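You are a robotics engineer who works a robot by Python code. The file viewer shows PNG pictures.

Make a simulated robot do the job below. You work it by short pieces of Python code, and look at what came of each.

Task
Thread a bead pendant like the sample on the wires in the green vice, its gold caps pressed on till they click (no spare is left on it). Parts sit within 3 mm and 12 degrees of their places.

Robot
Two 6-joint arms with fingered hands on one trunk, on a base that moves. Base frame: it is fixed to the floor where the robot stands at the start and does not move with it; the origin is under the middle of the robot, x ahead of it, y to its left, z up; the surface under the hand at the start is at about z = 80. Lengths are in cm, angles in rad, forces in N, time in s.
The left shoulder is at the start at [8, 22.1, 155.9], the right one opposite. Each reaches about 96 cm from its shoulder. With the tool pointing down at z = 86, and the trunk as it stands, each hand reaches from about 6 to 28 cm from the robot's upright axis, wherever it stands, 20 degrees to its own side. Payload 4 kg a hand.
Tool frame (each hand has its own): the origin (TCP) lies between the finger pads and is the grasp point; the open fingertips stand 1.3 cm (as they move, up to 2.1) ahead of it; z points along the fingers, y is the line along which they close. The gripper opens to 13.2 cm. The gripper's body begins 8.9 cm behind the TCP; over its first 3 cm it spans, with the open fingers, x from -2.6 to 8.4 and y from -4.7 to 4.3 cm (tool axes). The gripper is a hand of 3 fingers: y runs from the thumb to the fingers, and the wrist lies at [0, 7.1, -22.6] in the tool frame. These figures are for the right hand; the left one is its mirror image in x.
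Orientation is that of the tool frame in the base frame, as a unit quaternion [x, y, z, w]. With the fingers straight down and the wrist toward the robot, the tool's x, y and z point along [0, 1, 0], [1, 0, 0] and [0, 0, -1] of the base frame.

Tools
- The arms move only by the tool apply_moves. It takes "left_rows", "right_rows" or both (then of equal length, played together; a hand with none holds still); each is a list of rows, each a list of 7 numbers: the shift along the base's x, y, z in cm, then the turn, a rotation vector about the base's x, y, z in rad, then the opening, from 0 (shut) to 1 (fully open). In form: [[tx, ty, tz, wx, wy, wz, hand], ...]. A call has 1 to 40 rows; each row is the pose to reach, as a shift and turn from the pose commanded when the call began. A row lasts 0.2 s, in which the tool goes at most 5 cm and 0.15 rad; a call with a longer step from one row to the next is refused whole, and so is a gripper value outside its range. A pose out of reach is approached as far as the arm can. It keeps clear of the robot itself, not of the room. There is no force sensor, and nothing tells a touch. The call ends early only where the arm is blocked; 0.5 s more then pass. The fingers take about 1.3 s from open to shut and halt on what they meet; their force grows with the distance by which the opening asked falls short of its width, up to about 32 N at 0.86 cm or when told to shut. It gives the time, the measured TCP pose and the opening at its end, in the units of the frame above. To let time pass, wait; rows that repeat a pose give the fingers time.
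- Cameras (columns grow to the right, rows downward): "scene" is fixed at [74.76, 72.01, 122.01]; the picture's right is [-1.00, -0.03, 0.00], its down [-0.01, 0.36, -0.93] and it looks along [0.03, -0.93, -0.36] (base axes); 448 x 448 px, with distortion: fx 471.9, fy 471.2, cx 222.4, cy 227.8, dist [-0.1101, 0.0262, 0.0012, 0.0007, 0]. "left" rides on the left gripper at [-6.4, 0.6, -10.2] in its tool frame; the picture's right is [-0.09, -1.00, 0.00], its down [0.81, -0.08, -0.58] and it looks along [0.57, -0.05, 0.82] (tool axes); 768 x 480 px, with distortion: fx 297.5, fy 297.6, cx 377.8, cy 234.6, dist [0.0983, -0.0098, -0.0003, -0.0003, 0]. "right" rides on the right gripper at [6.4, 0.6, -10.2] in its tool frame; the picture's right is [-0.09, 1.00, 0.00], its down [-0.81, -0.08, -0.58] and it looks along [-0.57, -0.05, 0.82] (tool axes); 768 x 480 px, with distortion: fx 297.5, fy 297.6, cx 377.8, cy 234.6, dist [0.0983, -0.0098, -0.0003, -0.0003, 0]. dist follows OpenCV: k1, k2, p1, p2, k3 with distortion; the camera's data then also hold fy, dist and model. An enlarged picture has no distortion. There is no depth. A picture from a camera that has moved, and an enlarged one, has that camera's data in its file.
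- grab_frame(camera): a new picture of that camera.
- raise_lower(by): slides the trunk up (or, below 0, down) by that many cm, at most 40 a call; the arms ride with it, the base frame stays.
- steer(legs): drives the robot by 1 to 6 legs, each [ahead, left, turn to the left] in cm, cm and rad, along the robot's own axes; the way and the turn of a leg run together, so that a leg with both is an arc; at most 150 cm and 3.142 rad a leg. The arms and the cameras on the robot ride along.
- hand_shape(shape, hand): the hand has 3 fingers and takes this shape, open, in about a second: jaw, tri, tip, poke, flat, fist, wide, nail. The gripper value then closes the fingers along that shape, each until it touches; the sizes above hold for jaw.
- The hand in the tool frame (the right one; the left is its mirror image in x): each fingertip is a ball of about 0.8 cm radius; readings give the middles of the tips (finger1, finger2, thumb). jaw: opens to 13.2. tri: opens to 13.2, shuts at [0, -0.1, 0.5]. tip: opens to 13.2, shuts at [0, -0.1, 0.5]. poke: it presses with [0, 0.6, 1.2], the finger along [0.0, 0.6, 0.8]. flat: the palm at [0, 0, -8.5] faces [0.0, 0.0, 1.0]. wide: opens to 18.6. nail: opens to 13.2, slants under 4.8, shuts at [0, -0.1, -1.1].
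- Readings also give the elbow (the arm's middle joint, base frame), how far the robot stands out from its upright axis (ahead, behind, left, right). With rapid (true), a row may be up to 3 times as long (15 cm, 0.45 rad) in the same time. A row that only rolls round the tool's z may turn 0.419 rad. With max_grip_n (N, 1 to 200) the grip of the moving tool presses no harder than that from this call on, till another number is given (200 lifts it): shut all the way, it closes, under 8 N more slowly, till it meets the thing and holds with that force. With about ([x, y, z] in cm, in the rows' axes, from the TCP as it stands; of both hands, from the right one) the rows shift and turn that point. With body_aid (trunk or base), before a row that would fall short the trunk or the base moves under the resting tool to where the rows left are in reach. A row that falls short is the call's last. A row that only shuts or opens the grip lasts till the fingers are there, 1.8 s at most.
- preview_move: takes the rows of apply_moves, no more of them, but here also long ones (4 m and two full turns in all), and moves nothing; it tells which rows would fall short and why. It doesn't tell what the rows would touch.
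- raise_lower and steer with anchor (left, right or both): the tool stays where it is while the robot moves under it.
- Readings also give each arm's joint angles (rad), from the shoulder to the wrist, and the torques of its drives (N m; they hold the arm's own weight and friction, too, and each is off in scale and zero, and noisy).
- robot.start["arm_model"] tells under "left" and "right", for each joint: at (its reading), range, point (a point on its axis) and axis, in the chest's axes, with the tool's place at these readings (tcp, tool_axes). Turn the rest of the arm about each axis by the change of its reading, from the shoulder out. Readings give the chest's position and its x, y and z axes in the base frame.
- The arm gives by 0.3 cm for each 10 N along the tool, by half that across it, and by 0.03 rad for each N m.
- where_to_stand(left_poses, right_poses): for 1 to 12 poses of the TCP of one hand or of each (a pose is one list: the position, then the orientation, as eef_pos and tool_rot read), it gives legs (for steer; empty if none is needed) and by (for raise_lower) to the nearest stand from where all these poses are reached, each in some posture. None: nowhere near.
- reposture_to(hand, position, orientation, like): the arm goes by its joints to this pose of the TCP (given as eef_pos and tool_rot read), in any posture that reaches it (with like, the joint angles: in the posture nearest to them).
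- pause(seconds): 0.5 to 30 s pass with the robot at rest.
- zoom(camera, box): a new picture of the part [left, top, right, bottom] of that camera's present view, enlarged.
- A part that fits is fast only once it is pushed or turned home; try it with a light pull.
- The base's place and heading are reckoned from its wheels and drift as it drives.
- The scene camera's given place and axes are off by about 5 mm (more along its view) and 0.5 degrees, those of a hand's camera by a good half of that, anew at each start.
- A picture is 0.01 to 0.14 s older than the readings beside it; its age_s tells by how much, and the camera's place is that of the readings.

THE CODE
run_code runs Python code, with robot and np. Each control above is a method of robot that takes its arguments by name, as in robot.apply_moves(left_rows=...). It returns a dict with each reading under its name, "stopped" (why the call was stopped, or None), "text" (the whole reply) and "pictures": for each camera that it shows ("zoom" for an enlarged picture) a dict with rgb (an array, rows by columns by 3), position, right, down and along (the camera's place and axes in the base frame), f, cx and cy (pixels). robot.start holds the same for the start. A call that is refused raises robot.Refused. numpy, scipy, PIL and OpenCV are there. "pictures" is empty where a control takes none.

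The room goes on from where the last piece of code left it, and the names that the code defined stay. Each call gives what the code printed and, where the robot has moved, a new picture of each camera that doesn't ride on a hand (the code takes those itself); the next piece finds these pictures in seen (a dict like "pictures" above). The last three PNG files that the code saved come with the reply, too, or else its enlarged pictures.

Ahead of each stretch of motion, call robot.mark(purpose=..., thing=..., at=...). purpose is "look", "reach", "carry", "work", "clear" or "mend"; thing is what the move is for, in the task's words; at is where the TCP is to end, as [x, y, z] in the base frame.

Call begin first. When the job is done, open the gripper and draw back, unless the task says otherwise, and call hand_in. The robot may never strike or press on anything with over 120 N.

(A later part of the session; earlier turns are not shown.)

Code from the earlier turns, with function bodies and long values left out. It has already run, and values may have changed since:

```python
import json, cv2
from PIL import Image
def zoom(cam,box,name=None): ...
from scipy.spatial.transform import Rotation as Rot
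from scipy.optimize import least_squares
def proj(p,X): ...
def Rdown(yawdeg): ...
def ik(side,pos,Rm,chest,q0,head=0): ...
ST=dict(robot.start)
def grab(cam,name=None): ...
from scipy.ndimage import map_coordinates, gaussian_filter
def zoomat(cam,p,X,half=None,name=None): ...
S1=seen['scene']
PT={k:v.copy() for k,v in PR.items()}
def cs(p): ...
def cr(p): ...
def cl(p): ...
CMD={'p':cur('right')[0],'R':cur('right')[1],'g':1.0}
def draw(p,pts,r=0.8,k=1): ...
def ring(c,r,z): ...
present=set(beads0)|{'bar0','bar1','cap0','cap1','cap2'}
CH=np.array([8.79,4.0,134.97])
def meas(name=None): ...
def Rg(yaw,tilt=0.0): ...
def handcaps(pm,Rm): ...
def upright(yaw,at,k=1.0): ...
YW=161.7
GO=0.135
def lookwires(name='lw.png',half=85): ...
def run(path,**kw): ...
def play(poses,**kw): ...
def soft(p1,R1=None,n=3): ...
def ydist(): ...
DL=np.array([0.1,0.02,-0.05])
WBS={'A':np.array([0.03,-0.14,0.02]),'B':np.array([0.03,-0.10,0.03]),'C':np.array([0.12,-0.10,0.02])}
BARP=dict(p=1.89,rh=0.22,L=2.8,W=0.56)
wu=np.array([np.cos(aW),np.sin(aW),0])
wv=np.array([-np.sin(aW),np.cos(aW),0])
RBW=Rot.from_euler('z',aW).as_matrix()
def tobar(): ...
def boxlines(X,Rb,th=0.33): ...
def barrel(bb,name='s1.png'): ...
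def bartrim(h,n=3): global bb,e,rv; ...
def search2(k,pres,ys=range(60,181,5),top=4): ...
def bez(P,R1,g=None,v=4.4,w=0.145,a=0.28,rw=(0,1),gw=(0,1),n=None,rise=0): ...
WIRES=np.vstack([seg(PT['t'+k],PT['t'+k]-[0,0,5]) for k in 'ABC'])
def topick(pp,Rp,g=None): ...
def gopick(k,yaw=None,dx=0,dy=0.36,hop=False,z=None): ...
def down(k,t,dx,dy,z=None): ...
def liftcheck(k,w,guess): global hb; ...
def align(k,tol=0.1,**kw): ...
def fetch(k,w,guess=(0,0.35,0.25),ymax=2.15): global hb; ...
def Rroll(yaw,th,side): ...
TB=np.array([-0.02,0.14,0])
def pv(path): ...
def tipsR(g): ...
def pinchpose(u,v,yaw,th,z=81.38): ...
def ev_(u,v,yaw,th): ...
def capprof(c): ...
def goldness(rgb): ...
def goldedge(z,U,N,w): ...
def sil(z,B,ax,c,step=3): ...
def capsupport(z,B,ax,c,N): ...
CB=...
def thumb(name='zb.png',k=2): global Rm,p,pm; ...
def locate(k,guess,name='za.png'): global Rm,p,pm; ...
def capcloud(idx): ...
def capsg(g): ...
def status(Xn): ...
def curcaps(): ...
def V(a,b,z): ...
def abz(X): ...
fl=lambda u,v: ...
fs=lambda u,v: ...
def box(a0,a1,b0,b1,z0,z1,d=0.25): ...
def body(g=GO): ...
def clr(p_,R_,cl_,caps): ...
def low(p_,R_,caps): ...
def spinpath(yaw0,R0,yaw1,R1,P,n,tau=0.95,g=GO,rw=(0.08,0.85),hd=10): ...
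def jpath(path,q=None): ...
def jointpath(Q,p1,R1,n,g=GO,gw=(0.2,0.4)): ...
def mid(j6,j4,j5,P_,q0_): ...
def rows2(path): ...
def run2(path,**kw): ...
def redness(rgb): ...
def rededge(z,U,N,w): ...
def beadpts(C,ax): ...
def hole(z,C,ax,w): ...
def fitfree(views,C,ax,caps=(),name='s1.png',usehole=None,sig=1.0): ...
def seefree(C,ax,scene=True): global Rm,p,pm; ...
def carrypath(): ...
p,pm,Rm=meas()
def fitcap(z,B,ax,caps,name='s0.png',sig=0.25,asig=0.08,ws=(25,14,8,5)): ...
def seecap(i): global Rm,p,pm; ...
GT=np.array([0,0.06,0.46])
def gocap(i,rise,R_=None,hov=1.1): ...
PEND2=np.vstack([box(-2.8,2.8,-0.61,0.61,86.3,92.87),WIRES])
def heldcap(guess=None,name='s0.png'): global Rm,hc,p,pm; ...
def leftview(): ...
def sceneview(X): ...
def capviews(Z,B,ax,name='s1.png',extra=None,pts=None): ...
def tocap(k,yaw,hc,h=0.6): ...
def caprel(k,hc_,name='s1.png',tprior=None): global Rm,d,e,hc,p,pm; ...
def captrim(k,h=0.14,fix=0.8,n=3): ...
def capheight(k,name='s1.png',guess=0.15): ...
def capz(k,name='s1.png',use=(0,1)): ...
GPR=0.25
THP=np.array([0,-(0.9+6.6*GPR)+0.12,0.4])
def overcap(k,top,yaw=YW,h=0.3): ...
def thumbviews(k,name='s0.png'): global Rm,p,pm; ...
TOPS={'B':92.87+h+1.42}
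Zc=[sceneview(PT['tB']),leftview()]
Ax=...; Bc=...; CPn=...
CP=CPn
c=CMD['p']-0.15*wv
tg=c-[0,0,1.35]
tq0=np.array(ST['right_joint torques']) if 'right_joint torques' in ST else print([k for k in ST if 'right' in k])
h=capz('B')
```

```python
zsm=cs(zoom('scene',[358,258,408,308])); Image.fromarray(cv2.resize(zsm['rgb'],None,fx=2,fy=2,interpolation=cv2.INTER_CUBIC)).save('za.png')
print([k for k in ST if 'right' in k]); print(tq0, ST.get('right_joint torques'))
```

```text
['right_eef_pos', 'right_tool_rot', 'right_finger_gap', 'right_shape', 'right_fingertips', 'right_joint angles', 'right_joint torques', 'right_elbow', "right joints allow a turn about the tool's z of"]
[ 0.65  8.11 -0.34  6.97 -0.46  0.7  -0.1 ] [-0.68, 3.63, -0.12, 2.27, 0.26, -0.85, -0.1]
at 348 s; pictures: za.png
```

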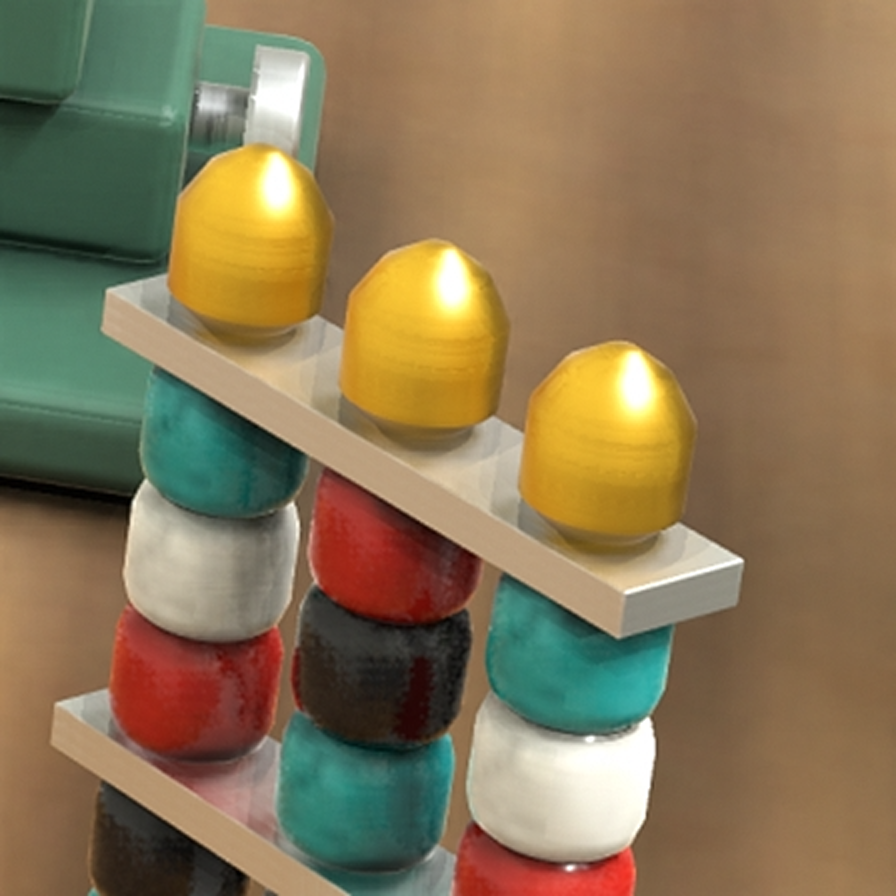

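```python
L_,W_=BARP['L'],BARP['W']; ob=[((-L_,-W_,0),(107,291)),((L_,-W_,0),(623,592)),((L_,W_,0),(743,561)),((-L_,-W_,-.35),(102,330)),((L_,-W_,-.35),(618,637)),((L_,W_,-.35),(738,604))]
def f(x):
    R_=Rot.from_euler('z',x[3]).as_matrix(); return np.concatenate([proj(zsm,x[:3]+R_@a)-((np.array(b)+.5)/2-.5) for a,b in ob])
so=least_squares(f,[55,16,93.5,2.0]); xs=so.x; print(xs,np.round(so.fun,1)); R_=Rot.from_euler('z',xs[3]).as_matrix(); im=cv2.resize(zsm['rgb'],None,fx=2,fy=2,interpolation=cv2.INTER_CUBIC)
for s in (-1,0,1):
    Bs=xs[:3]+R_@[s*1.89,0,0]; h=0.1
    for w in (10,5,3):
        U,N,X=sil(zsm,Bs+[0,0,h],[0,0,1.],CP,2); s_,g=goldedge(zsm,U,N,w); T=U+s_[:,None]*N; wt=np.clip((g-0.08)/0.1,0,1)
        h=least_squares(lambda y:wt*(capsupport(zsm,Bs+[0,0,y[0]],[0,0,1.],CP,N)-(T*N).sum(1)),[h],loss='soft_l1').x[0]
    print(s,round(h,3))
    for q in (sil(zsm,Bs+[0,0,h],[0,0,1.],CP,3)[0]+.5)*2-.5: cv2.circle(im,(int(q[0]*8),int(q[1]*8)),8,(0,0,255),-1,cv2.LINE_AA,3)
Image.fromarray(im[100:700]).save('za.png')
Zc=[sceneview(PT['tB']),leftview()]; ims=[]
for n_,z in enumerate(Zc):
    K=2 if n_==0 else 1; im=cv2.resize(z['rgb'],None,fx=K,fy=K,interpolation=cv2.INTER_CUBIC)
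    for a,b in boxlines(V(0,0,92.87),RBW):
        for q in (proj(z,a+(b-a)*np.linspace(0,1,int(np.linalg.norm(b-a)/0.1)+2)[:,None])+.5)*K-.5: cv2.circle(im,(int(q[0]*8),int(q[1]*8)),7,(255,0,255),-1,cv2.LINE_AA,3)
    ims.append(im[268:748,208:688] if n_==0 else im[::-1,::-1])
Image.fromarray(np.hstack(ims)).save('zb.png')
```

```text
[54.908 15.644 92.848  2.054] [-0.  -0.   0.1  1.3  0.5  0.   0.1  0.  -0.5 -0.5 -0.2 -0.9]
-1 0.081
0 0.069
1 0.061
  left shift 4.6 -0.1 0.94
at 348 s; pictures: za.png, zb.png
```

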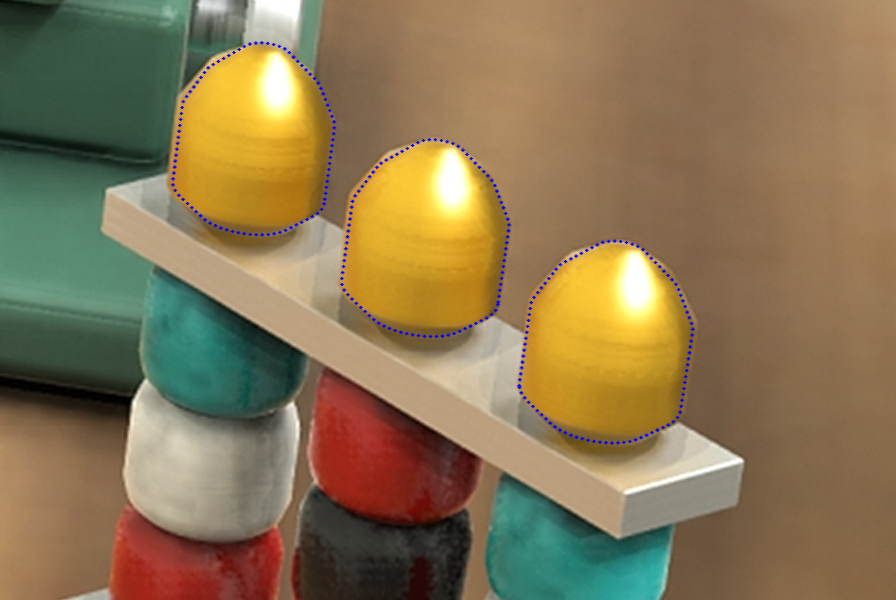

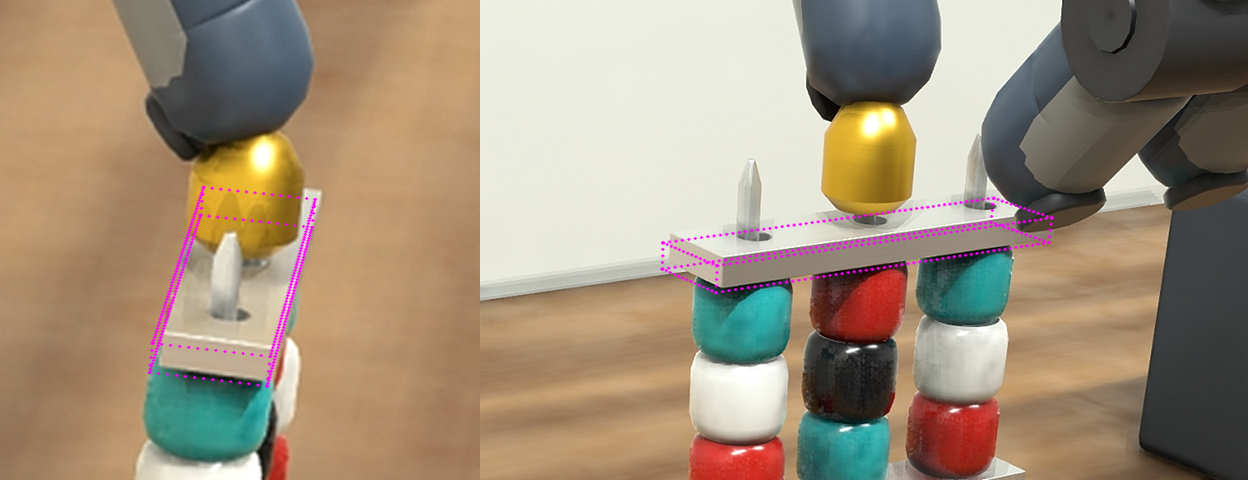

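```python
def force(): 
    dq=np.array(ST['right_joint torques'])-tq0; print('  dtorque',np.round(dq,2),'~F',round(-dq[3]/0.31,1),round(-dq[5]/0.097,1))
c=CMD['p'].copy(); play([(c-[0,0,h_],CMD['R'],GPR) for h_ in (0.15,0.3,0.4)]); force(); T=thumbviews('B'); h=capz('B')
```

```text
t 349.2 stop None pos [ 49.63 -12.4   95.35] err [ 0.068 -0.239  0.84 ] rot [ -4.048 -25.135  -8.809] gap 3.26 [[1.12, 2.45, 0.52], [-1.19, 2.39, 0.49], [-0.01, -2.5, 0.33]]
  dtorque [-1.28 -6.73  0.23 -6.75  1.26 -1.82  0.21] ~F 21.8 18.8
  cam pose [ 49.598 -12.388  95.359] err [ 0.035 -0.227  0.849] rot [ -6.206 -20.504  -8.472]
  left shift 7.0 -2.0 0.94
  thumb rel wire a,b [-0.08 -0.33] z 95.03
  left shift 7.0 -2.0 0.94
  cap B gap 0.26 score 0.81
at 349 s; pictures: scene, s0.png, s1.png
```

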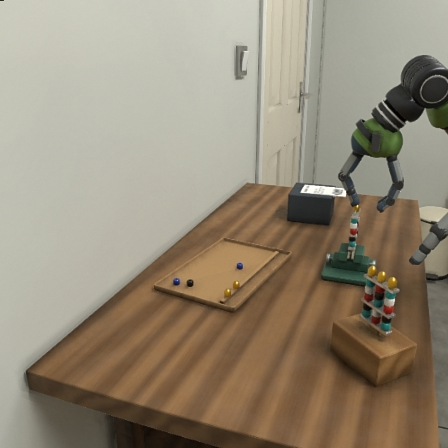

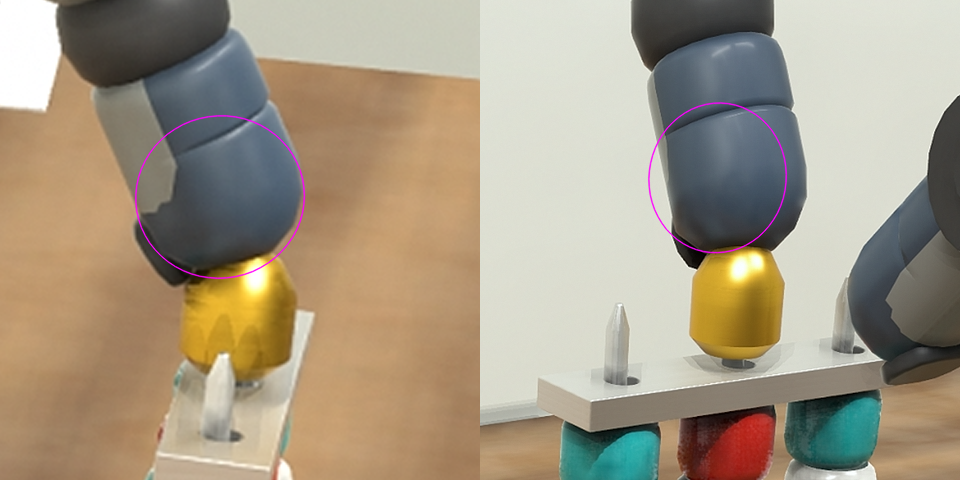

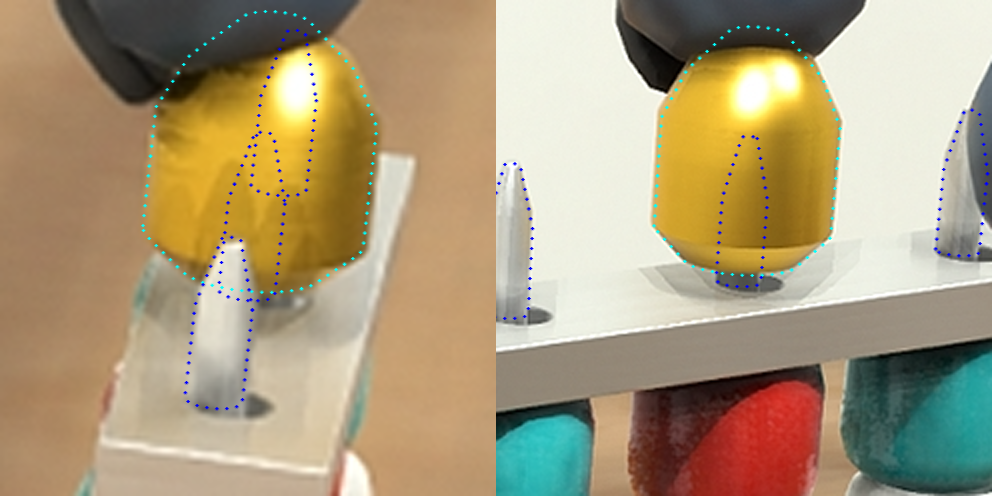

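```python
zlo=cs(zoom('scene',[352,292,402,342])); zall=cs(zoom('scene',[340,262,415,337])); out=[]
R_=Rot.from_euler('z',xs[3]).as_matrix()
def barfit(z,X,Rb,lines,rng):
    P=[];T=[]
    for a,b in lines:
        a=np.array(a);b=np.array(b); P.append(a+(b-a)*np.linspace(0.08,0.92,20)[:,None]); T.append(np.tile((b-a)/np.linalg.norm(b-a),(20,1)))
    P=np.vstack(P)@Rb.T; T=np.vstack(T)@Rb.T; I=gaussian_filter(z['rgb'].astype(np.float32),(0.7,0.7,0)); sc=[]
    for dz in rng:
        U=proj(z,X+P+[0,0,dz]); t=proj(z,X+P+[0,0,dz]+0.01*T)-U; N=np.c_[t[:,1],-t[:,0]]; N/=np.linalg.norm(N,axis=1)[:,None]
        sm=lambda Q:np.stack([map_coordinates(I[...,c],[Q[:,1],Q[:,0]],order=1,mode='nearest') for c in range(3)],1); sc.append(np.tanh(np.linalg.norm(sm(U+N)-sm(U-N),axis=1)/60).mean())
    return rng[int(np.argmax(sc))],max(sc)
ln=[((-L_,-W_,0),(L_,-W_,0)),((-L_,-W_,-.35),(L_,-W_,-.35)),((L_,-W_,0),(L_,W_,0)),((L_,-W_,-.35),(L_,W_,-.35)),((L_,W_,0),(2.3,W_,0)),((-L_,-W_,0),(-L_,0,0))]
im=cv2.resize(zall['rgb'],None,fx=2,fy=2,interpolation=cv2.INTER_CUBIC)
for g_ in (0,-3.7,-6.3):
    dz,s=barfit(zall,xs[:3],R_,ln,np.arange(g_-0.5,g_+0.5,0.01)); print(round(dz,2),round(s,2))
    for a,b in boxlines(xs[:3]+[0,0,dz],R_):
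        for q in (proj(zall,a+(b-a)*np.linspace(0,1,int(np.linalg.norm(b-a)/0.1)+2)[:,None])+.5)*2-.5: cv2.circle(im,(int(q[0]*8),int(q[1]*8)),7,(255,0,255),-1,cv2.LINE_AA,3)
Image.fromarray(im).save('za.png')
zp=cl(zoomat('left',grab('left'),V(0,0,90),half=100)); zp['cx']+=4
ln2=[((-L_,W_,0),(L_,W_,0)),((-L_,W_,-.35),(L_,W_,-.35)),((L_,-W_,0),(L_,W_,0)),((L_,-W_,-.35),(L_,W_,-.35))]; im=zp['rgb'].copy()
for g_ in (92.95,89.25,86.67):
    dz,s=barfit(zp,V(0,0.03,0),RBW,ln2,np.arange(g_-0.3,g_+0.3,0.01)); print(round(dz,2),round(s,2))
    for a,b in boxlines(V(0,0.03,dz),RBW):
        for q in proj(zp,a+(b-a)*np.linspace(0,1,int(np.linalg.norm(b-a)/0.15)+2)[:,None]): cv2.circle(im,(int(q[0]*8),int(q[1]*8)),6,(255,0,255),-1,cv2.LINE_AA,3)
Image.fromarray(cv2.resize(im[::-1,::-1][:,200:580],None,fx=2,fy=2)).save('zb.png')
```

```text
0.01 0.84
-3.77 0.8
-6.48 0.61
92.72 0.58
89.01 0.42
86.51 0.45
at 349 s; pictures: za.png, zb.png
```

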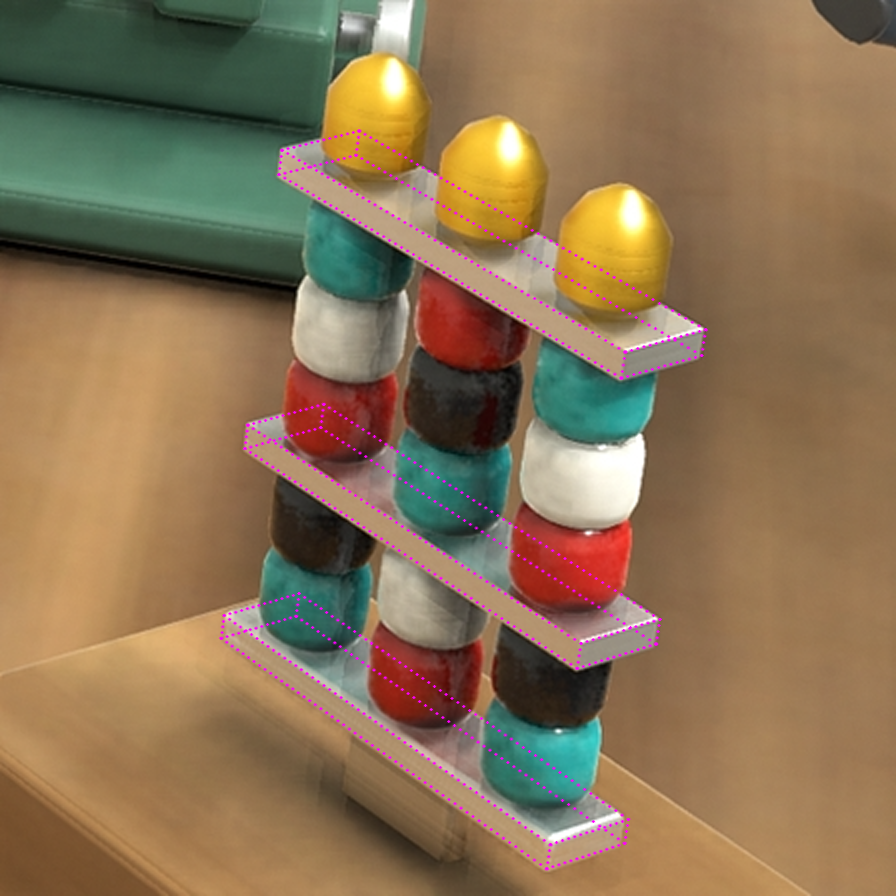

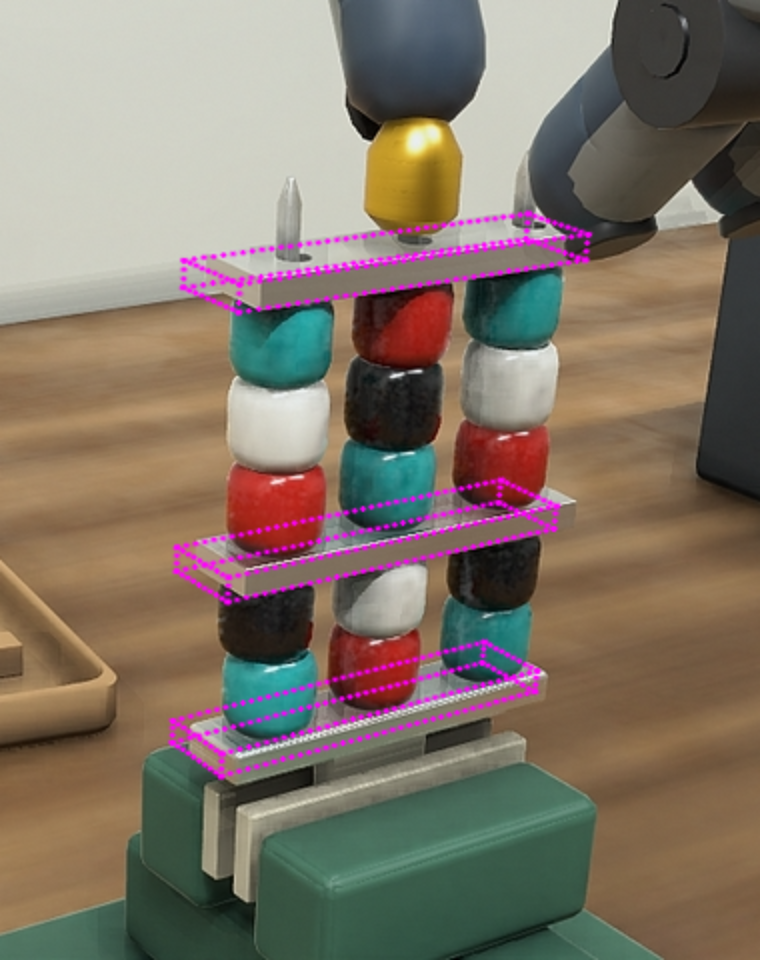

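```python
CAPZ=93.13; TOPS={'B':CAPZ+1.42}
def regrip(k,yaw,off=(0,0.36),zc=93.8,g=GO):
    R1=Rdown(yaw); p1=np.r_[PT['t'+k][:2],zc]-R1@[off[0],off[1],0.48]-WBS[k]; c=CMD['p']; top=TOPS[k]+1.3+0.35
    path=bez([np.r_[c[:2],top+0.9],np.r_[p1[:2],top+1.0],p1+[0,0,1.5],p1],R1,g=g,rw=(0.3,0.7),gw=(0.35,0.7),n=10)
    cc=np.vstack([PEND2]+[ring(np.r_[PT['t'+j][:2],0],r_,tp-h_) for j,tp in TOPS.items() for r_,h_ in [(0.58,1.2),(0.58,0.55),(0.44,0.26),(0.18,0)]])
    print(np.round([clr(a,b,cc,body(g_)[:7:3]) for a,b,g_ in path],2),np.round([a[2] for a,_,_ in path],1))
    robot.mark(purpose='reach',thing='gold cap',at=p1.tolist()); run(path); return p1
regrip('B',YW); h=capz('B',use=(0,)); p,pm,Rm=meas(); z=cr(zoomat('right',p,np.r_[PT['tB'][:2],93.7],half=64)); B,ax,im=fitcap(z,np.r_[PT['tB'][:2],CAPZ]-DL,[0,0,1.],handcaps(pm,Rm),asig=0.01); print(Rm.T@(B-pm)); tq0=np.array(ST['right_joint torques'])
```

```text
[-0.77 -0.28  0.62  1.11  1.    0.64  0.44  0.43  0.37  0.35] [94.8 95.5 96.3 96.5 96.  95.2 94.7 94.4 94.3 94.2]
t 351.7 stop None pos [ 52.07 -12.96  94.13] err [ 0.001  0.03  -0.1  ] rot [ 0.721 -4.412 -7.184] gap 1.79 [[1.14, 1.76, 0.48], [-1.19, 1.67, 0.47], [-0.01, -1.77, 0.33]]
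  left shift 0.5 -0.7 0.97
  cap B gap 0.26 score 0.36
  cam pose [ 52.039 -13.032  94.194] err [-0.029 -0.042 -0.036] rot [-0.261 -2.037 -6.715]
[0.16  0.395 0.839]
at 352 s; pictures: scene, s1.png, s0.png
```

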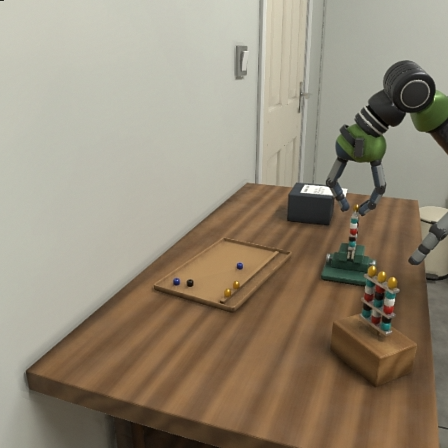

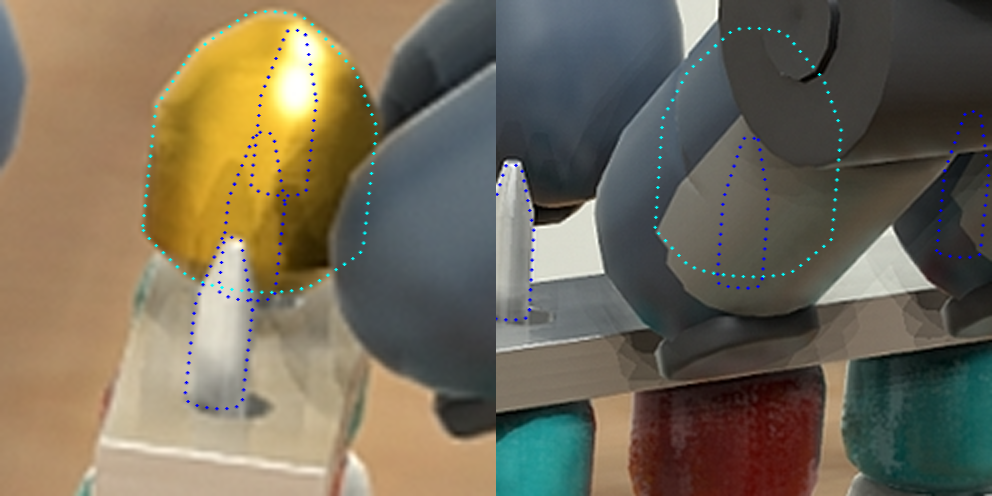

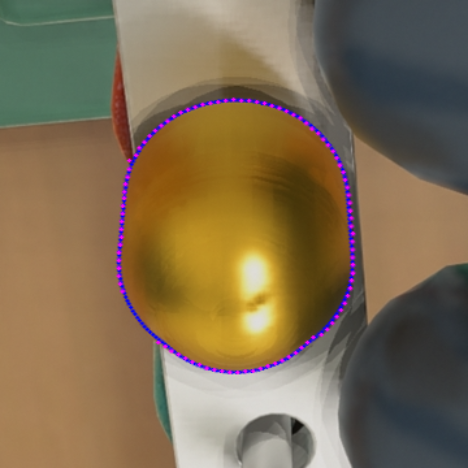

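```python
def pull(k,up=0.0,f=2,h=0.45,lat=(0,0,0)):
    global tq0
    c=CMD['p']+[0,0,up]+np.array(lat); robot.mark(purpose='work',thing='gold cap',at=(c+[0,0,h]).tolist())
    play(([(c,CMD['R'],CMD['g'])] if up else [])+[(c,CMD['R'],0.0)],max_grip_n=f); tq0=np.array(ST['right_joint torques']); a=sceneview(PT['t'+k]); p,pm0,_=meas(); zoomat('right',p,PT['t'+k],half=64,name='s0.png')
    play([(c+[0,0,h*u],CMD['R'],0.0) for u in (0.35,0.7,1)]); force(); b=sceneview(PT['t'+k]); p,pm1,_=meas(); zoomat('right',p,PT['t'+k],half=64,name='za.png'); print('  hand rose',round(pm1[2]-pm0[2],2))
    c_=proj(a,PT['t'+k]).astype(int); ims=[cv2.resize(z['rgb'][c_[1]-70:c_[1]+70,c_[0]-70:c_[0]+70],(560,560),interpolation=cv2.INTER_CUBIC) for z in (a,b)]
    y=int((proj(a,np.r_[PT['t'+k][:2],CAPZ+1.42])[1]-c_[1]+70)*4); im=np.hstack(ims); im[y,::3]=(255,0,255); Image.fromarray(im).save('s1.png')
pull('B',up=0.16,lat=-0.05*wu)
```

```text
t 353.1 stop None pos [ 51.9  -13.    94.44] err [-0.153  0.037  0.05 ] rot [-0.45  -2.791 -7.184] gap 0.14 [[1.1, 1.02, 0.64], [-1.18, 1.03, 0.52], [-0.01, -0.98, 0.39]]
  cam pose [ 51.981 -13.135  94.364] err [-0.072 -0.098 -0.026] rot [-1.297 -0.663 -7.643]
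t 355.9 stop None pos [ 52.   -12.96  94.83] err [-0.053  0.077 -0.01 ] rot [ 0.721 -4.412 -7.184] gap 0.14 [[1.16, 0.75, 0.45], [-1.19, 0.79, 0.4], [-0.03, -0.87, 0.3]]
  dtorque [-0.42  0.22  0.15  0.12  0.15 -0.61 -0.08] ~F -0.4 6.3
  cam pose [ 52.027 -13.056  94.859] err [-0.026 -0.018  0.019] rot [ 0.439 -2.616 -6.963]
  hand rose 0.5
at 356 s; pictures: scene, s0.png, za.png, s1.png
```

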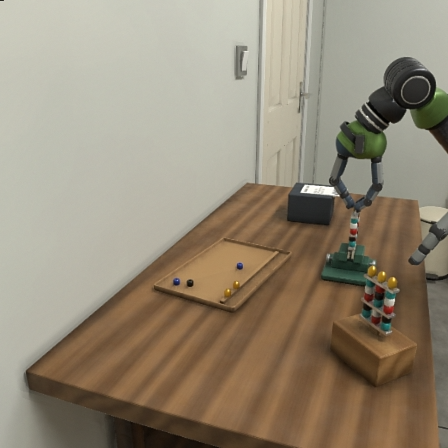

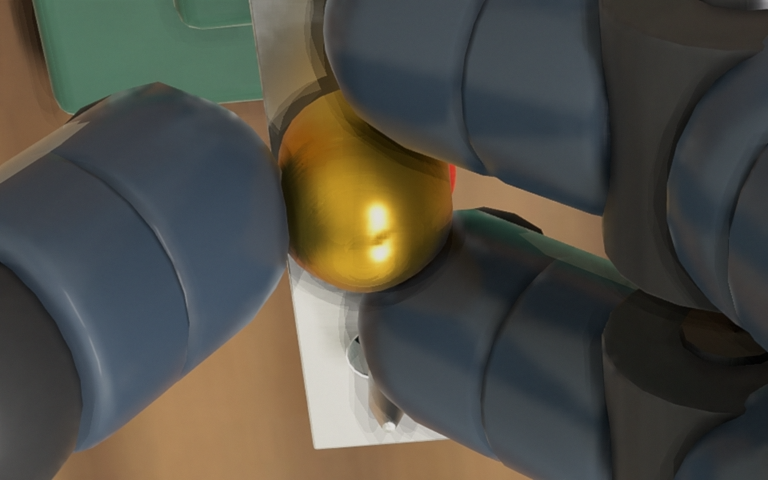

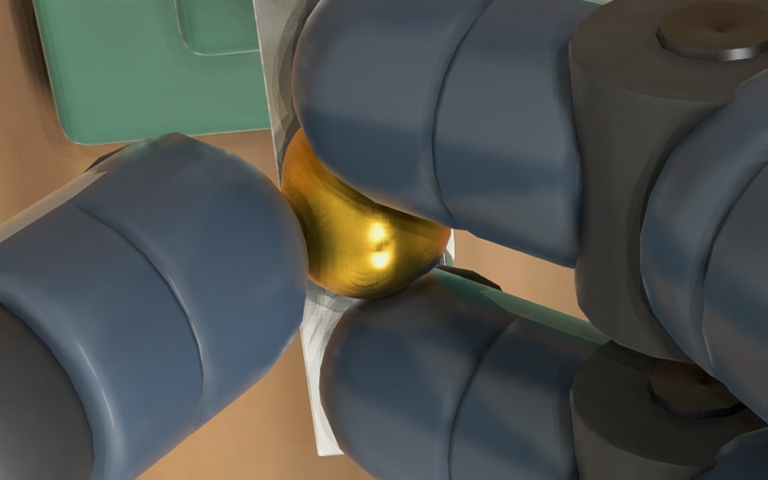

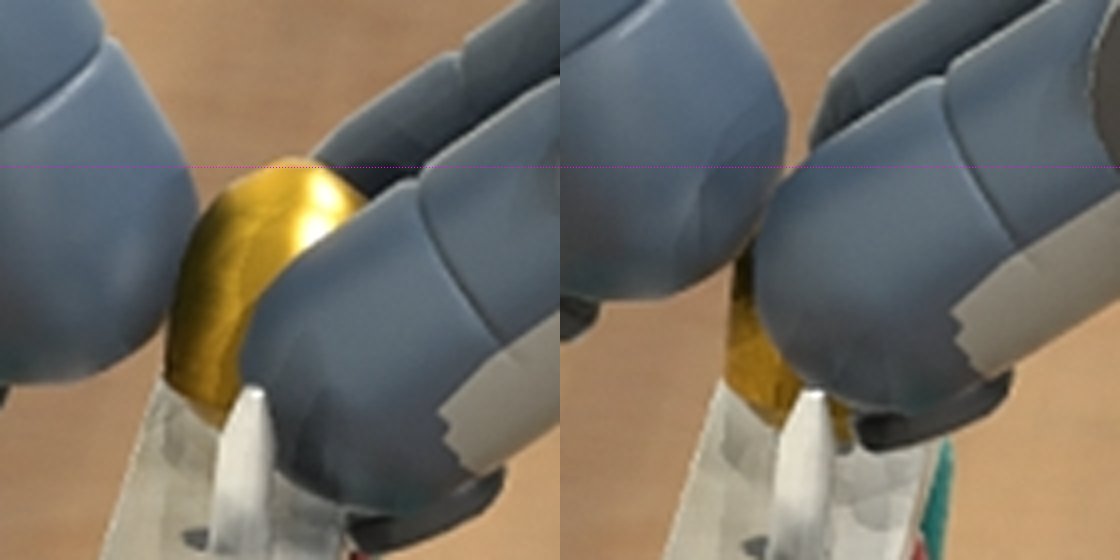

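```python
CAPB=np.vstack([ring(np.r_[PT['tB'][:2],0],r_,CAPZ+h_) for r_,h_ in [(0.58,0.2),(0.58,0.55),(0.58,0.86),(0.51,1.0),(0.44,1.15),(0.3,1.3),(0.18,1.42)]])
def gripcaps(yf,yt): return [(np.array([s*1.17,yf,0.52]),np.array([s*1.17,yf+1.7,-1.08]),0.8) for s in(1,-1)]+[(np.array([0,yt,0.36]),np.array([0,yt-1.1,-1.4]),0.86)]
BT=np.array([-0.02,0.37,0.92]); qn=np.array(ST['right_joint angles'])
for k,ys in (('C',(120,124,128,132,136)),('A',(66,72,78,84,90,176))):
    for y in ys:
        R_=Rg(y,-0.08); p_=PT['t'+k]-[0,0,0.45]-R_@BT; o=[]
        for dz in (0,8,12,16,20):
            q,err,_=ik('right',p_+[0,0,1.5],R_,CH+[0,0,dz],np.array([-0.2,0,0,2.2,-0.5,-1.8,-1.5 if y<170 else -2.9])); o.append((dz,round(err,1),round(q[5],2),round(q[6],2)))
        print(k,y,'closed',np.round([clr(p_,R_,CAPB,[c]) for c in gripcaps(0.83,-0.92)],2),'open.06',np.round([clr(p_,R_,CAPB,[c]) for c in gripcaps(1.2,-1.3)],2),'GO',round(clr(p_,R_,CAPB,gripcaps(1.7,-1.8)),2),[tuple(float(x) for x in a) for a in o])
print(upright(0,[0,0.09,-0.996])@[0,0,1],Rg(0,-0.08)@[0,0,1])
for i in (1,2):
    R_=Rg(152.7,0.03); print(i,[(dz,round(ik('right',CB[i]+[0,0,0.6]-R_@GT,R_,CH+[0,0,dz],qn)[0][3],2)) for dz in (0,8,12,16,20)])
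```

```text
C 120 closed [ 0.4   1.74 -0.03] open.06 [0.76 1.95 0.01] GO 0.21 [(0.0, 0.0, -2.0, -2.18), (8.0, 0.0, -1.84, -1.98), (12.0, 0.0, -1.76, -1.9), (16.0, 0.0, -1.67, -1.81), (20.0, 0.0, -1.59, -1.73)]
C 124 closed [0.31 1.75 0.05] open.06 [0.67 1.95 0.12] GO 0.34 [(0.0, 0.0, -1.97, -2.22), (8.0, 0.0, -1.79, -2.03), (12.0, 0.0, -1.71, -1.94), (16.0, 0.0, -1.62, -1.86), (20.0, 0.0, -1.54, -1.78)]
C 128 closed [0.23 1.76 0.14] open.06 [0.59 1.95 0.23] GO 0.46 [(0.0, 0.0, -1.93, -2.26), (8.0, 0.0, -1.75, -2.08), (12.0, 0.0, -1.66, -2.0), (16.0, 0.0, -1.58, -1.91), (20.0, 0.0, -1.49, -1.83)]
C 132 closed [0.14 1.77 0.22] open.06 [0.49 1.95 0.33] GO 0.59 [(0.0, 0.0, -1.89, -2.31), (8.0, 0.0, -1.7, -2.13), (12.0, 0.0, -1.61, -2.05), (16.0, 0.0, -1.53, -1.97), (20.0, 0.0, -1.44, -1.89)]
C 136 closed [0.05 1.77 0.31] open.06 [0.39 1.94 0.44] GO 0.71 [(0.0, 0.0, -1.85, -2.35), (8.0, 0.0, -1.66, -2.18), (12.0, 0.0, -1.57, -2.1), (16.0, 0.0, -1.48, -2.02), (20.0, 0.0, -1.39, -1.95)]
A 66 closed [-0.08  0.21  1.7 ] open.06 [-0.22  0.07  2.08] GO -0.36 [(0.0, 13.5, -2.01, -1.54), (8.0, 9.6, -2.01, -1.37), (12.0, 7.5, -2.01, -1.28), (16.0, 5.4, -2.01, -1.2), (20.0, 3.1, -2.01, -1.11)]
A 72 closed [0.09 0.04 1.7 ] open.06 [-0.05 -0.1   2.08] GO -0.22 [(0.0, 11.9, -2.01, -1.63), (8.0, 8.0, -2.01, -1.45), (12.0, 6.0, -2.01, -1.37), (16.0, 3.9, -2.01, -1.28), (20.0, 1.7, -2.01, -1.19)]
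A 78 closed [ 0.25 -0.13  1.7 ] open.06 [ 0.12 -0.27  2.08] GO -0.42 [(0.0, 10.2, -2.01, -1.71), (8.0, 6.3, -2.01, -1.53), (12.0, 4.4, -2.01, -1.45), (16.0, 2.3, -2.01, -1.36), (20.0, 0.2, -2.01, -1.27)]
A 84 closed [ 0.41 -0.29  1.69] open.06 [ 0.3  -0.44  2.07] GO -0.61 [(0.0, 8.5, -2.01, -1.79), (8.0, 4.7, -2.01, -1.61), (12.0, 2.7, -2.01, -1.53), (16.0, 0.7, -2.01, -1.44), (20.0, 0.0, -1.95, -1.35)]
A 90 closed [ 0.56 -0.44  1.67] open.06 [ 0.47 -0.62  2.05] GO -0.78 [(0.0, 6.8, -2.01, -1.87), (8.0, 3.0, -2.01, -1.69), (12.0, 1.0, -2.01, -1.6), (16.0, 0.0, -1.97, -1.51), (20.0, 0.0, -1.89, -1.42)]
A 176 closed [ 1.8  -0.18  0.58] open.06 [1.93 0.12 0.76] GO 0.57 [(0.0, 0.0, -1.55, -2.98), (8.0, 0.0, -1.28, -2.94), (12.0, 0.0, -1.15, -2.92), (16.0, 0.0, -1.03, -2.9), (20.0, 0.0, -0.92, -2.87)]
[ 0.09   0.    -0.996] [-0.08   0.    -0.997]
1 [(0, np.float64(1.23)), (8, np.float64(0.96)), (12, np.float64(0.75)), (16, np.float64(0.32)), (20, np.float64(0.21))]
2 [(0, np.float64(1.1)), (8, np.float64(0.78)), (12, np.float64(0.48)), (16, np.float64(0.21)), (20, np.float64(0.21))]
at 356 s; pictures: none, as the robot has not moved
```

```python
for k,ys in (('C',(130,134,138,142)),('A',(172,175,178,181))):
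    for y in ys:
        o=[]
        for tl in (0.03,0.09,0.14):
            R_=Rg(y,tl); BT=np.array([0,0.42-0.62*tl,1.12]); p_=PT['t'+k]-[0,0,0.45]-R_@BT
            q,err,_=ik('right',p_+[0,0,2.5],R_,CH,np.array([-0.2,0,0,2.2,-0.5,-1.8,-2.2 if y<170 else -2.9])); o.append((tl,float(round(clr(p_,R_,CAPB,gripcaps(0.83,-0.92)),2)),float(round(err,1)),float(round(q[5],2)),float(round(q[6],2))))
        print(k,y,o)
```

```text
C 130 [(0.03, 0.1, 0.0, -1.99, -2.34), (0.09, 0.11, 0.4, -2.01, -2.34), (0.14, 0.11, 1.0, -2.01, -2.34)]
C 134 [(0.03, 0.02, 0.0, -1.96, -2.38), (0.09, 0.02, 0.0, -1.99, -2.39), (0.14, 0.02, 0.4, -2.01, -2.39)]
C 138 [(0.03, -0.07, 0.0, -1.93, -2.43), (0.09, -0.07, 0.0, -1.97, -2.44), (0.14, -0.06, 0.0, -2.0, -2.45)]
C 142 [(0.03, -0.15, 0.0, -1.9, -2.48), (0.09, -0.15, 0.0, -1.94, -2.49), (0.14, -0.15, 0.0, -1.97, -2.5)]
A 172 [(0.03, -0.35, 0.0, -1.74, -2.95), (0.09, -0.35, 0.0, -1.8, -2.96), (0.14, -0.34, 0.0, -1.85, -2.96)]
A 175 [(0.03, -0.29, 0.0, -1.73, -2.99), (0.09, -0.29, 0.0, -1.8, -3.0), (0.14, -0.28, 0.0, -1.85, -3.0)]
A 178 [(0.03, -0.23, 0.9, -1.72, -3.0), (0.09, -0.22, 1.0, -1.79, -3.0), (0.14, -0.22, 1.1, -1.84, -3.0)]
A 181 [(0.03, -0.17, 2.0, -1.71, -3.0), (0.09, -0.16, 2.2, -1.78, -3.0), (0.14, -0.16, 2.3, -1.83, -3.0)]
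at 356 s; pictures: none, as the robot has not moved
```

```python
def Rry(yaw,tilt,phi): return Rg(yaw,tilt)@Rot.from_euler('y',phi).as_matrix()
def insclear(k,y,tl,phi,phig,hf=0.66,ins=0.45,obs=CAPB):
    R_=Rry(y,tl,phi); axt=Rry(0,tl,phig).T@[0,0,1.]; BT=np.array([0,0.42,0.52])-hf*axt; p_=PT['t'+k]-[0,0,ins]-R_@BT
    q,err,_=ik('right',p_+[0,0,1.5],R_,CH,np.array([-0.2,0,0,2.2,-0.5,-1.8,-2.2 if y<170 else -2.9]))
    return [float(round(x,2)) for x in [clr(p_,R_,obs,[c]) for c in gripcaps(0.83,-0.92)]+[clr(p_,R_,box(-2.8,2.8,-0.61,0.61,92.6,92.96,0.1),gripcaps(0.83,-0.92)),err,q[5],q[6]]]
for phi in (-0.1,-0.15,-0.2,-0.25):
    for y in (178,182,186,190): print('A',phi,y,insclear('A',y,0.08,phi,-0.1))
for phi in (0,0.08,-0.08):
    for y in (128,132,136): print('C',phi,y,insclear('C',y,0.06,phi,phi,hf=0.6))
```

```text
A -0.1 178 [1.75, -0.18, 0.58, 0.32, 0.27, -1.74, -3.0]
A -0.1 182 [1.75, -0.1, 0.5, 0.32, 1.83, -1.74, -3.0]
A -0.1 186 [1.75, -0.02, 0.41, 0.32, 3.38, -1.74, -3.0]
A -0.1 190 [1.75, 0.06, 0.33, 0.32, 4.93, -1.75, -3.0]
A -0.15 178 [1.78, -0.13, 0.62, 0.28, 0.0, -1.73, -3.0]
A -0.15 182 [1.78, -0.06, 0.54, 0.28, 1.55, -1.74, -3.0]
A -0.15 186 [1.78, 0.01, 0.45, 0.27, 3.09, -1.75, -3.0]
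A -0.15 190 [1.77, 0.09, 0.36, 0.27, 4.62, -1.77, -3.0]
A -0.2 178 [1.8, -0.08, 0.66, 0.23, 0.0, -1.72, -2.99]
A -0.2 182 [1.8, -0.02, 0.57, 0.23, 1.28, -1.73, -3.0]
A -0.2 186 [1.8, 0.05, 0.49, 0.23, 2.79, -1.75, -3.0]
A -0.2 190 [1.79, 0.12, 0.4, 0.22, 4.29, -1.77, -3.0]
A -0.25 178 [1.82, -0.04, 0.69, 0.18, 0.0, -1.71, -2.98]
A -0.25 182 [1.82, 0.03, 0.61, 0.18, 1.03, -1.73, -3.0]
A -0.25 186 [1.82, 0.09, 0.52, 0.18, 2.51, -1.75, -3.0]
A -0.25 190 [1.82, 0.16, 0.44, 0.17, 3.97, -1.78, -3.0]
C 0 128 [0.15, 1.74, 0.18, 0.36, 0.0, -2.0, -2.3]
C 0 132 [0.06, 1.75, 0.27, 0.36, 0.0, -1.97, -2.34]
C 0 136 [-0.03, 1.75, 0.36, 0.35, 0.0, -1.94, -2.39]
C 0.08 128 [0.15, 1.74, 0.2, 0.27, 0.79, -2.01, -2.34]
C 0.08 132 [0.07, 1.75, 0.29, 0.27, 0.0, -2.01, -2.39]
C 0.08 136 [-0.01, 1.75, 0.37, 0.28, 0.0, -1.98, -2.44]
C -0.08 128 [0.15, 1.74, 0.17, 0.29, 0.0, -1.95, -2.25]
C -0.08 132 [0.06, 1.75, 0.26, 0.28, 0.0, -1.92, -2.3]
C -0.08 136 [-0.02, 1.75, 0.35, 0.26, 0.0, -1.89, -2.35]
at 356 s; pictures: none, as the robot has not moved
```

```python
PEND2=np.vstack([box(-2.8,2.8,-0.61,0.61,86.3,92.96),WIRES,CAPB])
def gocap(i,rise,R_,hov=1.1,g0=None):
    pg=CB[i]+TB+[0,0,0.6]-R_@GT; pp=pg+[0,0,hov]; c=CMD['p']+[0,0,rise]
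    path=bez([c+[0,0,2.0],c+[2,0,3.5],pp+[0,0,13],pp+[0,0,7],pp+[0,0,3.5],pp],R_,g=GO,rw=(0.1,0.88),gw=(0,1e-4),v=4.0,rise=rise)
    cl_=[clr(a,b,PEND2,body(g_)[:7:3]) for a,b,g_ in path]; c2=[clr(a,b,capcloud([j for j in range(3) if 'cap%d'%j in present]),body(g_)) for a,b,g_ in path]; print(np.round(cl_[:6],2),np.round(c2[-5:],2))
    robot.mark(purpose='reach',thing='gold cap',at=pg.tolist()); run(path); return seecap(i)
robot.mark(purpose='clear',thing='gold cap',at=CMD['p'].tolist()); play([(CMD['p'],CMD['R'],GO)]); h=capz('B',use=(0,))
GT=np.array([0,0.08,0.48]); t=gocap(1,1.2,Rry(152.7,0.04,-0.02)); h=capz('B')
```

```text
t 356.8 stop None pos [ 52.   -12.99  94.83] err [-0.053  0.047 -0.01 ] rot [ 0.721 -4.412 -7.184] gap 1.76 [[1.22, 1.66, 0.54], [-1.15, 1.73, 0.53], [-0.02, -1.79, 0.36]]
  left shift 0.0 -0.3 0.97
  cap B gap 0.26 score 0.39
[0.77 1.5  2.58 4.87 7.03 9.7 ] [2.02 1.18 0.75 0.6  0.58]
t 360.2 stop None pos [74.51 -3.79 83.44] err [-0.054 -0.166  0.011] rot [-7.088 -8.639 -1.819] gap 1.76 [[1.22, 1.66, 0.54], [-1.15, 1.73, 0.53], [-0.02, -1.79, 0.36]]
  cam pose [74.578 -3.9   83.608] err [ 0.014 -0.276  0.179] rot [-7.078 -7.448 -1.689]
  cap mid in tool: size [0.113 0.12  1.366] height [-0.092  0.095  1.761] vs map [ 0.003 -0.014 -0.   ]
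  left shift -0.5 -0.6 0.98
  cap B gap 0.26 score 0.91
at 360 s; pictures: scene, za.png, s0.png, s1.png
```

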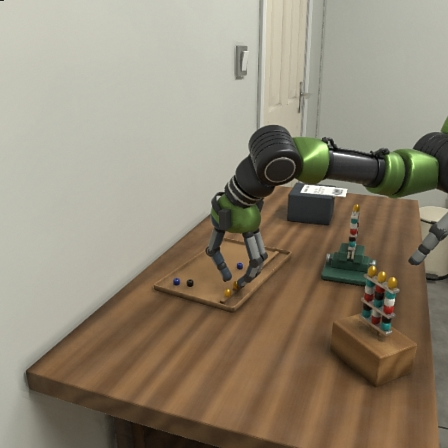

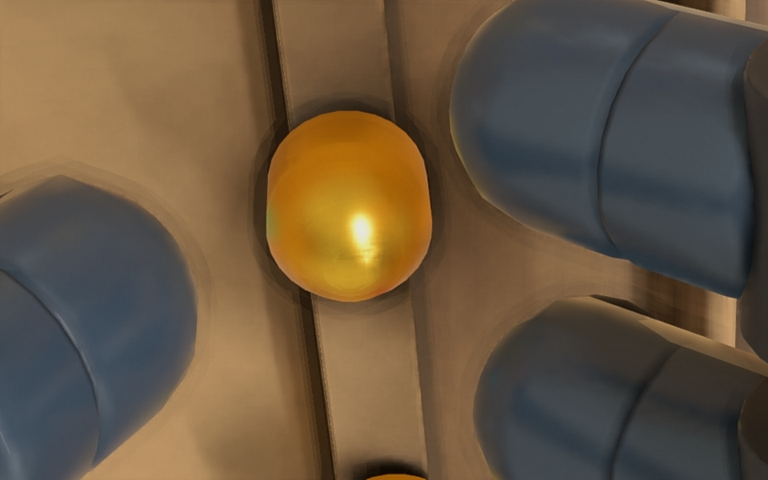

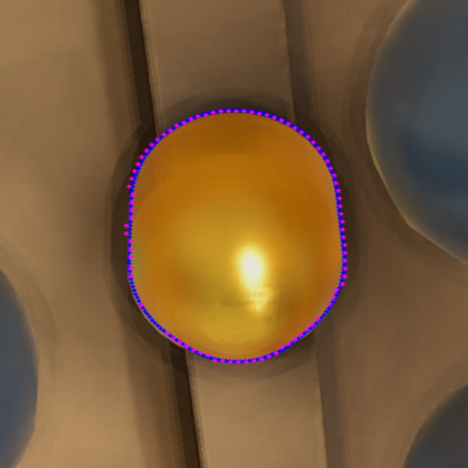

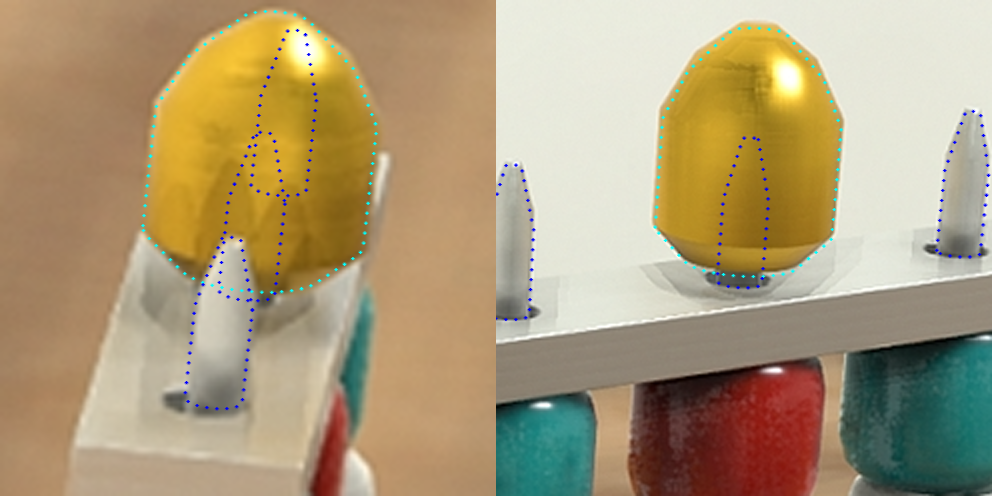

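```python
tg=CMD['p']+CMD['R']@(t-GT); print(tg,CB[1]+TB+[0,0,0.6]-CMD['R']@GT); play(soft(tg,n=4)); t=seecap(1); print(t)
def takecap(i,t):
    play([(CMD['p'],CMD['R'],0.0)],max_grip_n=2); heldcap(dict(bot=np.array([0,0.36,t[2]+0.55]),ax=Rm.T@[0,0,1.]))
    c=CMD['p'].copy(); robot.mark(purpose='carry',thing='gold cap',at=(PT['tB']+[0,0,1.4]).tolist())
    play([(c+[0,0,h],CMD['R'],0) for h in (0.07,0.14,0.24,0.42,0.7)]); heldcap(); print(ydist()); zoomat('scene',S1,CB[i]+[0,0,0.7],half=25,name='zb.png')
if abs(t[0])<0.15 and abs(t[1]-0.08)<0.13 and abs(t[2]-0.47)<0.1: takecap(1,t)
```

```text
[74.506 -3.581 82.348] [74.564 -3.624 82.329]
t 361.2 stop None pos [74.49 -3.58 82.4 ] err [-0.016  0.001  0.052] rot [-7.088 -8.639 -1.819] gap 1.76 [[1.22, 1.66, 0.54], [-1.15, 1.73, 0.53], [-0.02, -1.79, 0.36]]
  cam pose [74.612 -3.638 82.352] err [ 0.106 -0.057  0.005] rot [-6.199 -7.321 -0.869]
  cap mid in tool: size [0.205 0.067 0.325] height [0.106 0.053 0.5  ] vs map [ 0.006  0.017 -0.   ]
[0.155 0.06  0.412]
at 361 s; pictures: scene, za.png, s0.png
```

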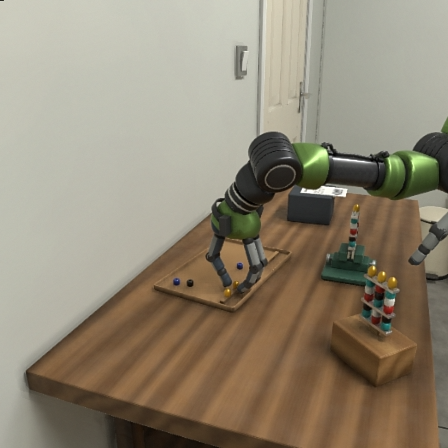

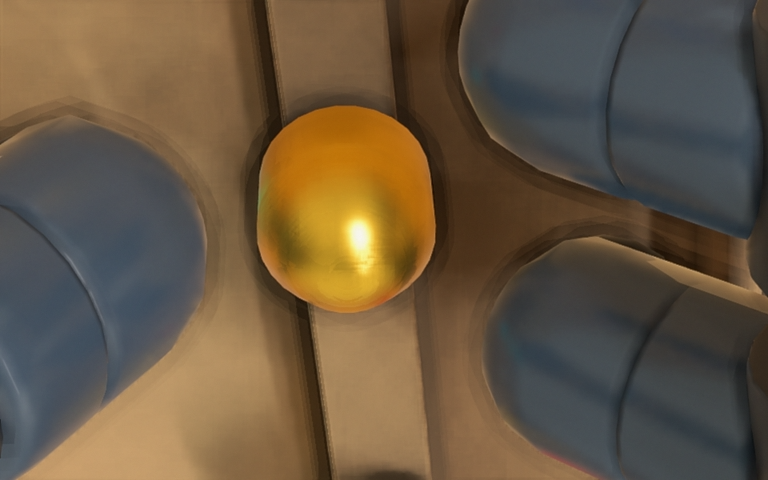

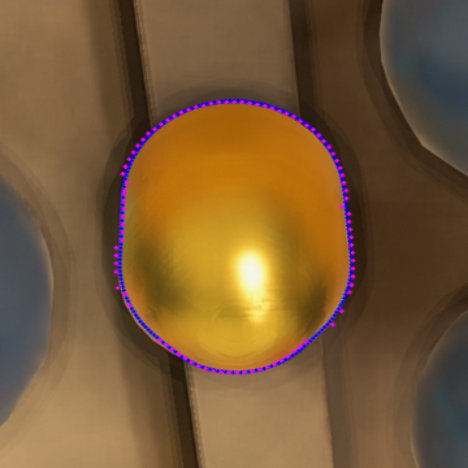

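```python
play(soft(CMD['p']+CMD['R']@[0.13,0,0],n=1)); t=seecap(1); print(t)
if abs(t[0])<0.15 and abs(t[1]-0.08)<0.13 and abs(t[2]-0.45)<0.12: takecap(1,t)
```

```text
t 361.9 stop None pos [74.39 -3.79 82.33] err [-0.056 -0.093 -0.015] rot [-7.088 -8.639 -1.819] gap 1.76 [[1.22, 1.66, 0.54], [-1.15, 1.73, 0.53], [-0.02, -1.79, 0.36]]
  cam pose [74.334 -3.865 82.308] err [-0.112 -0.169 -0.037] rot [-5.855 -8.413 -1.029]
  cap mid in tool: size [-0.003 -0.046  0.25 ] height [-0.124 -0.064  0.456] vs map [-0.06  -0.061 -0.   ]
[-0.064 -0.055  0.353]
at 362 s; pictures: scene, za.png, s0.png
```

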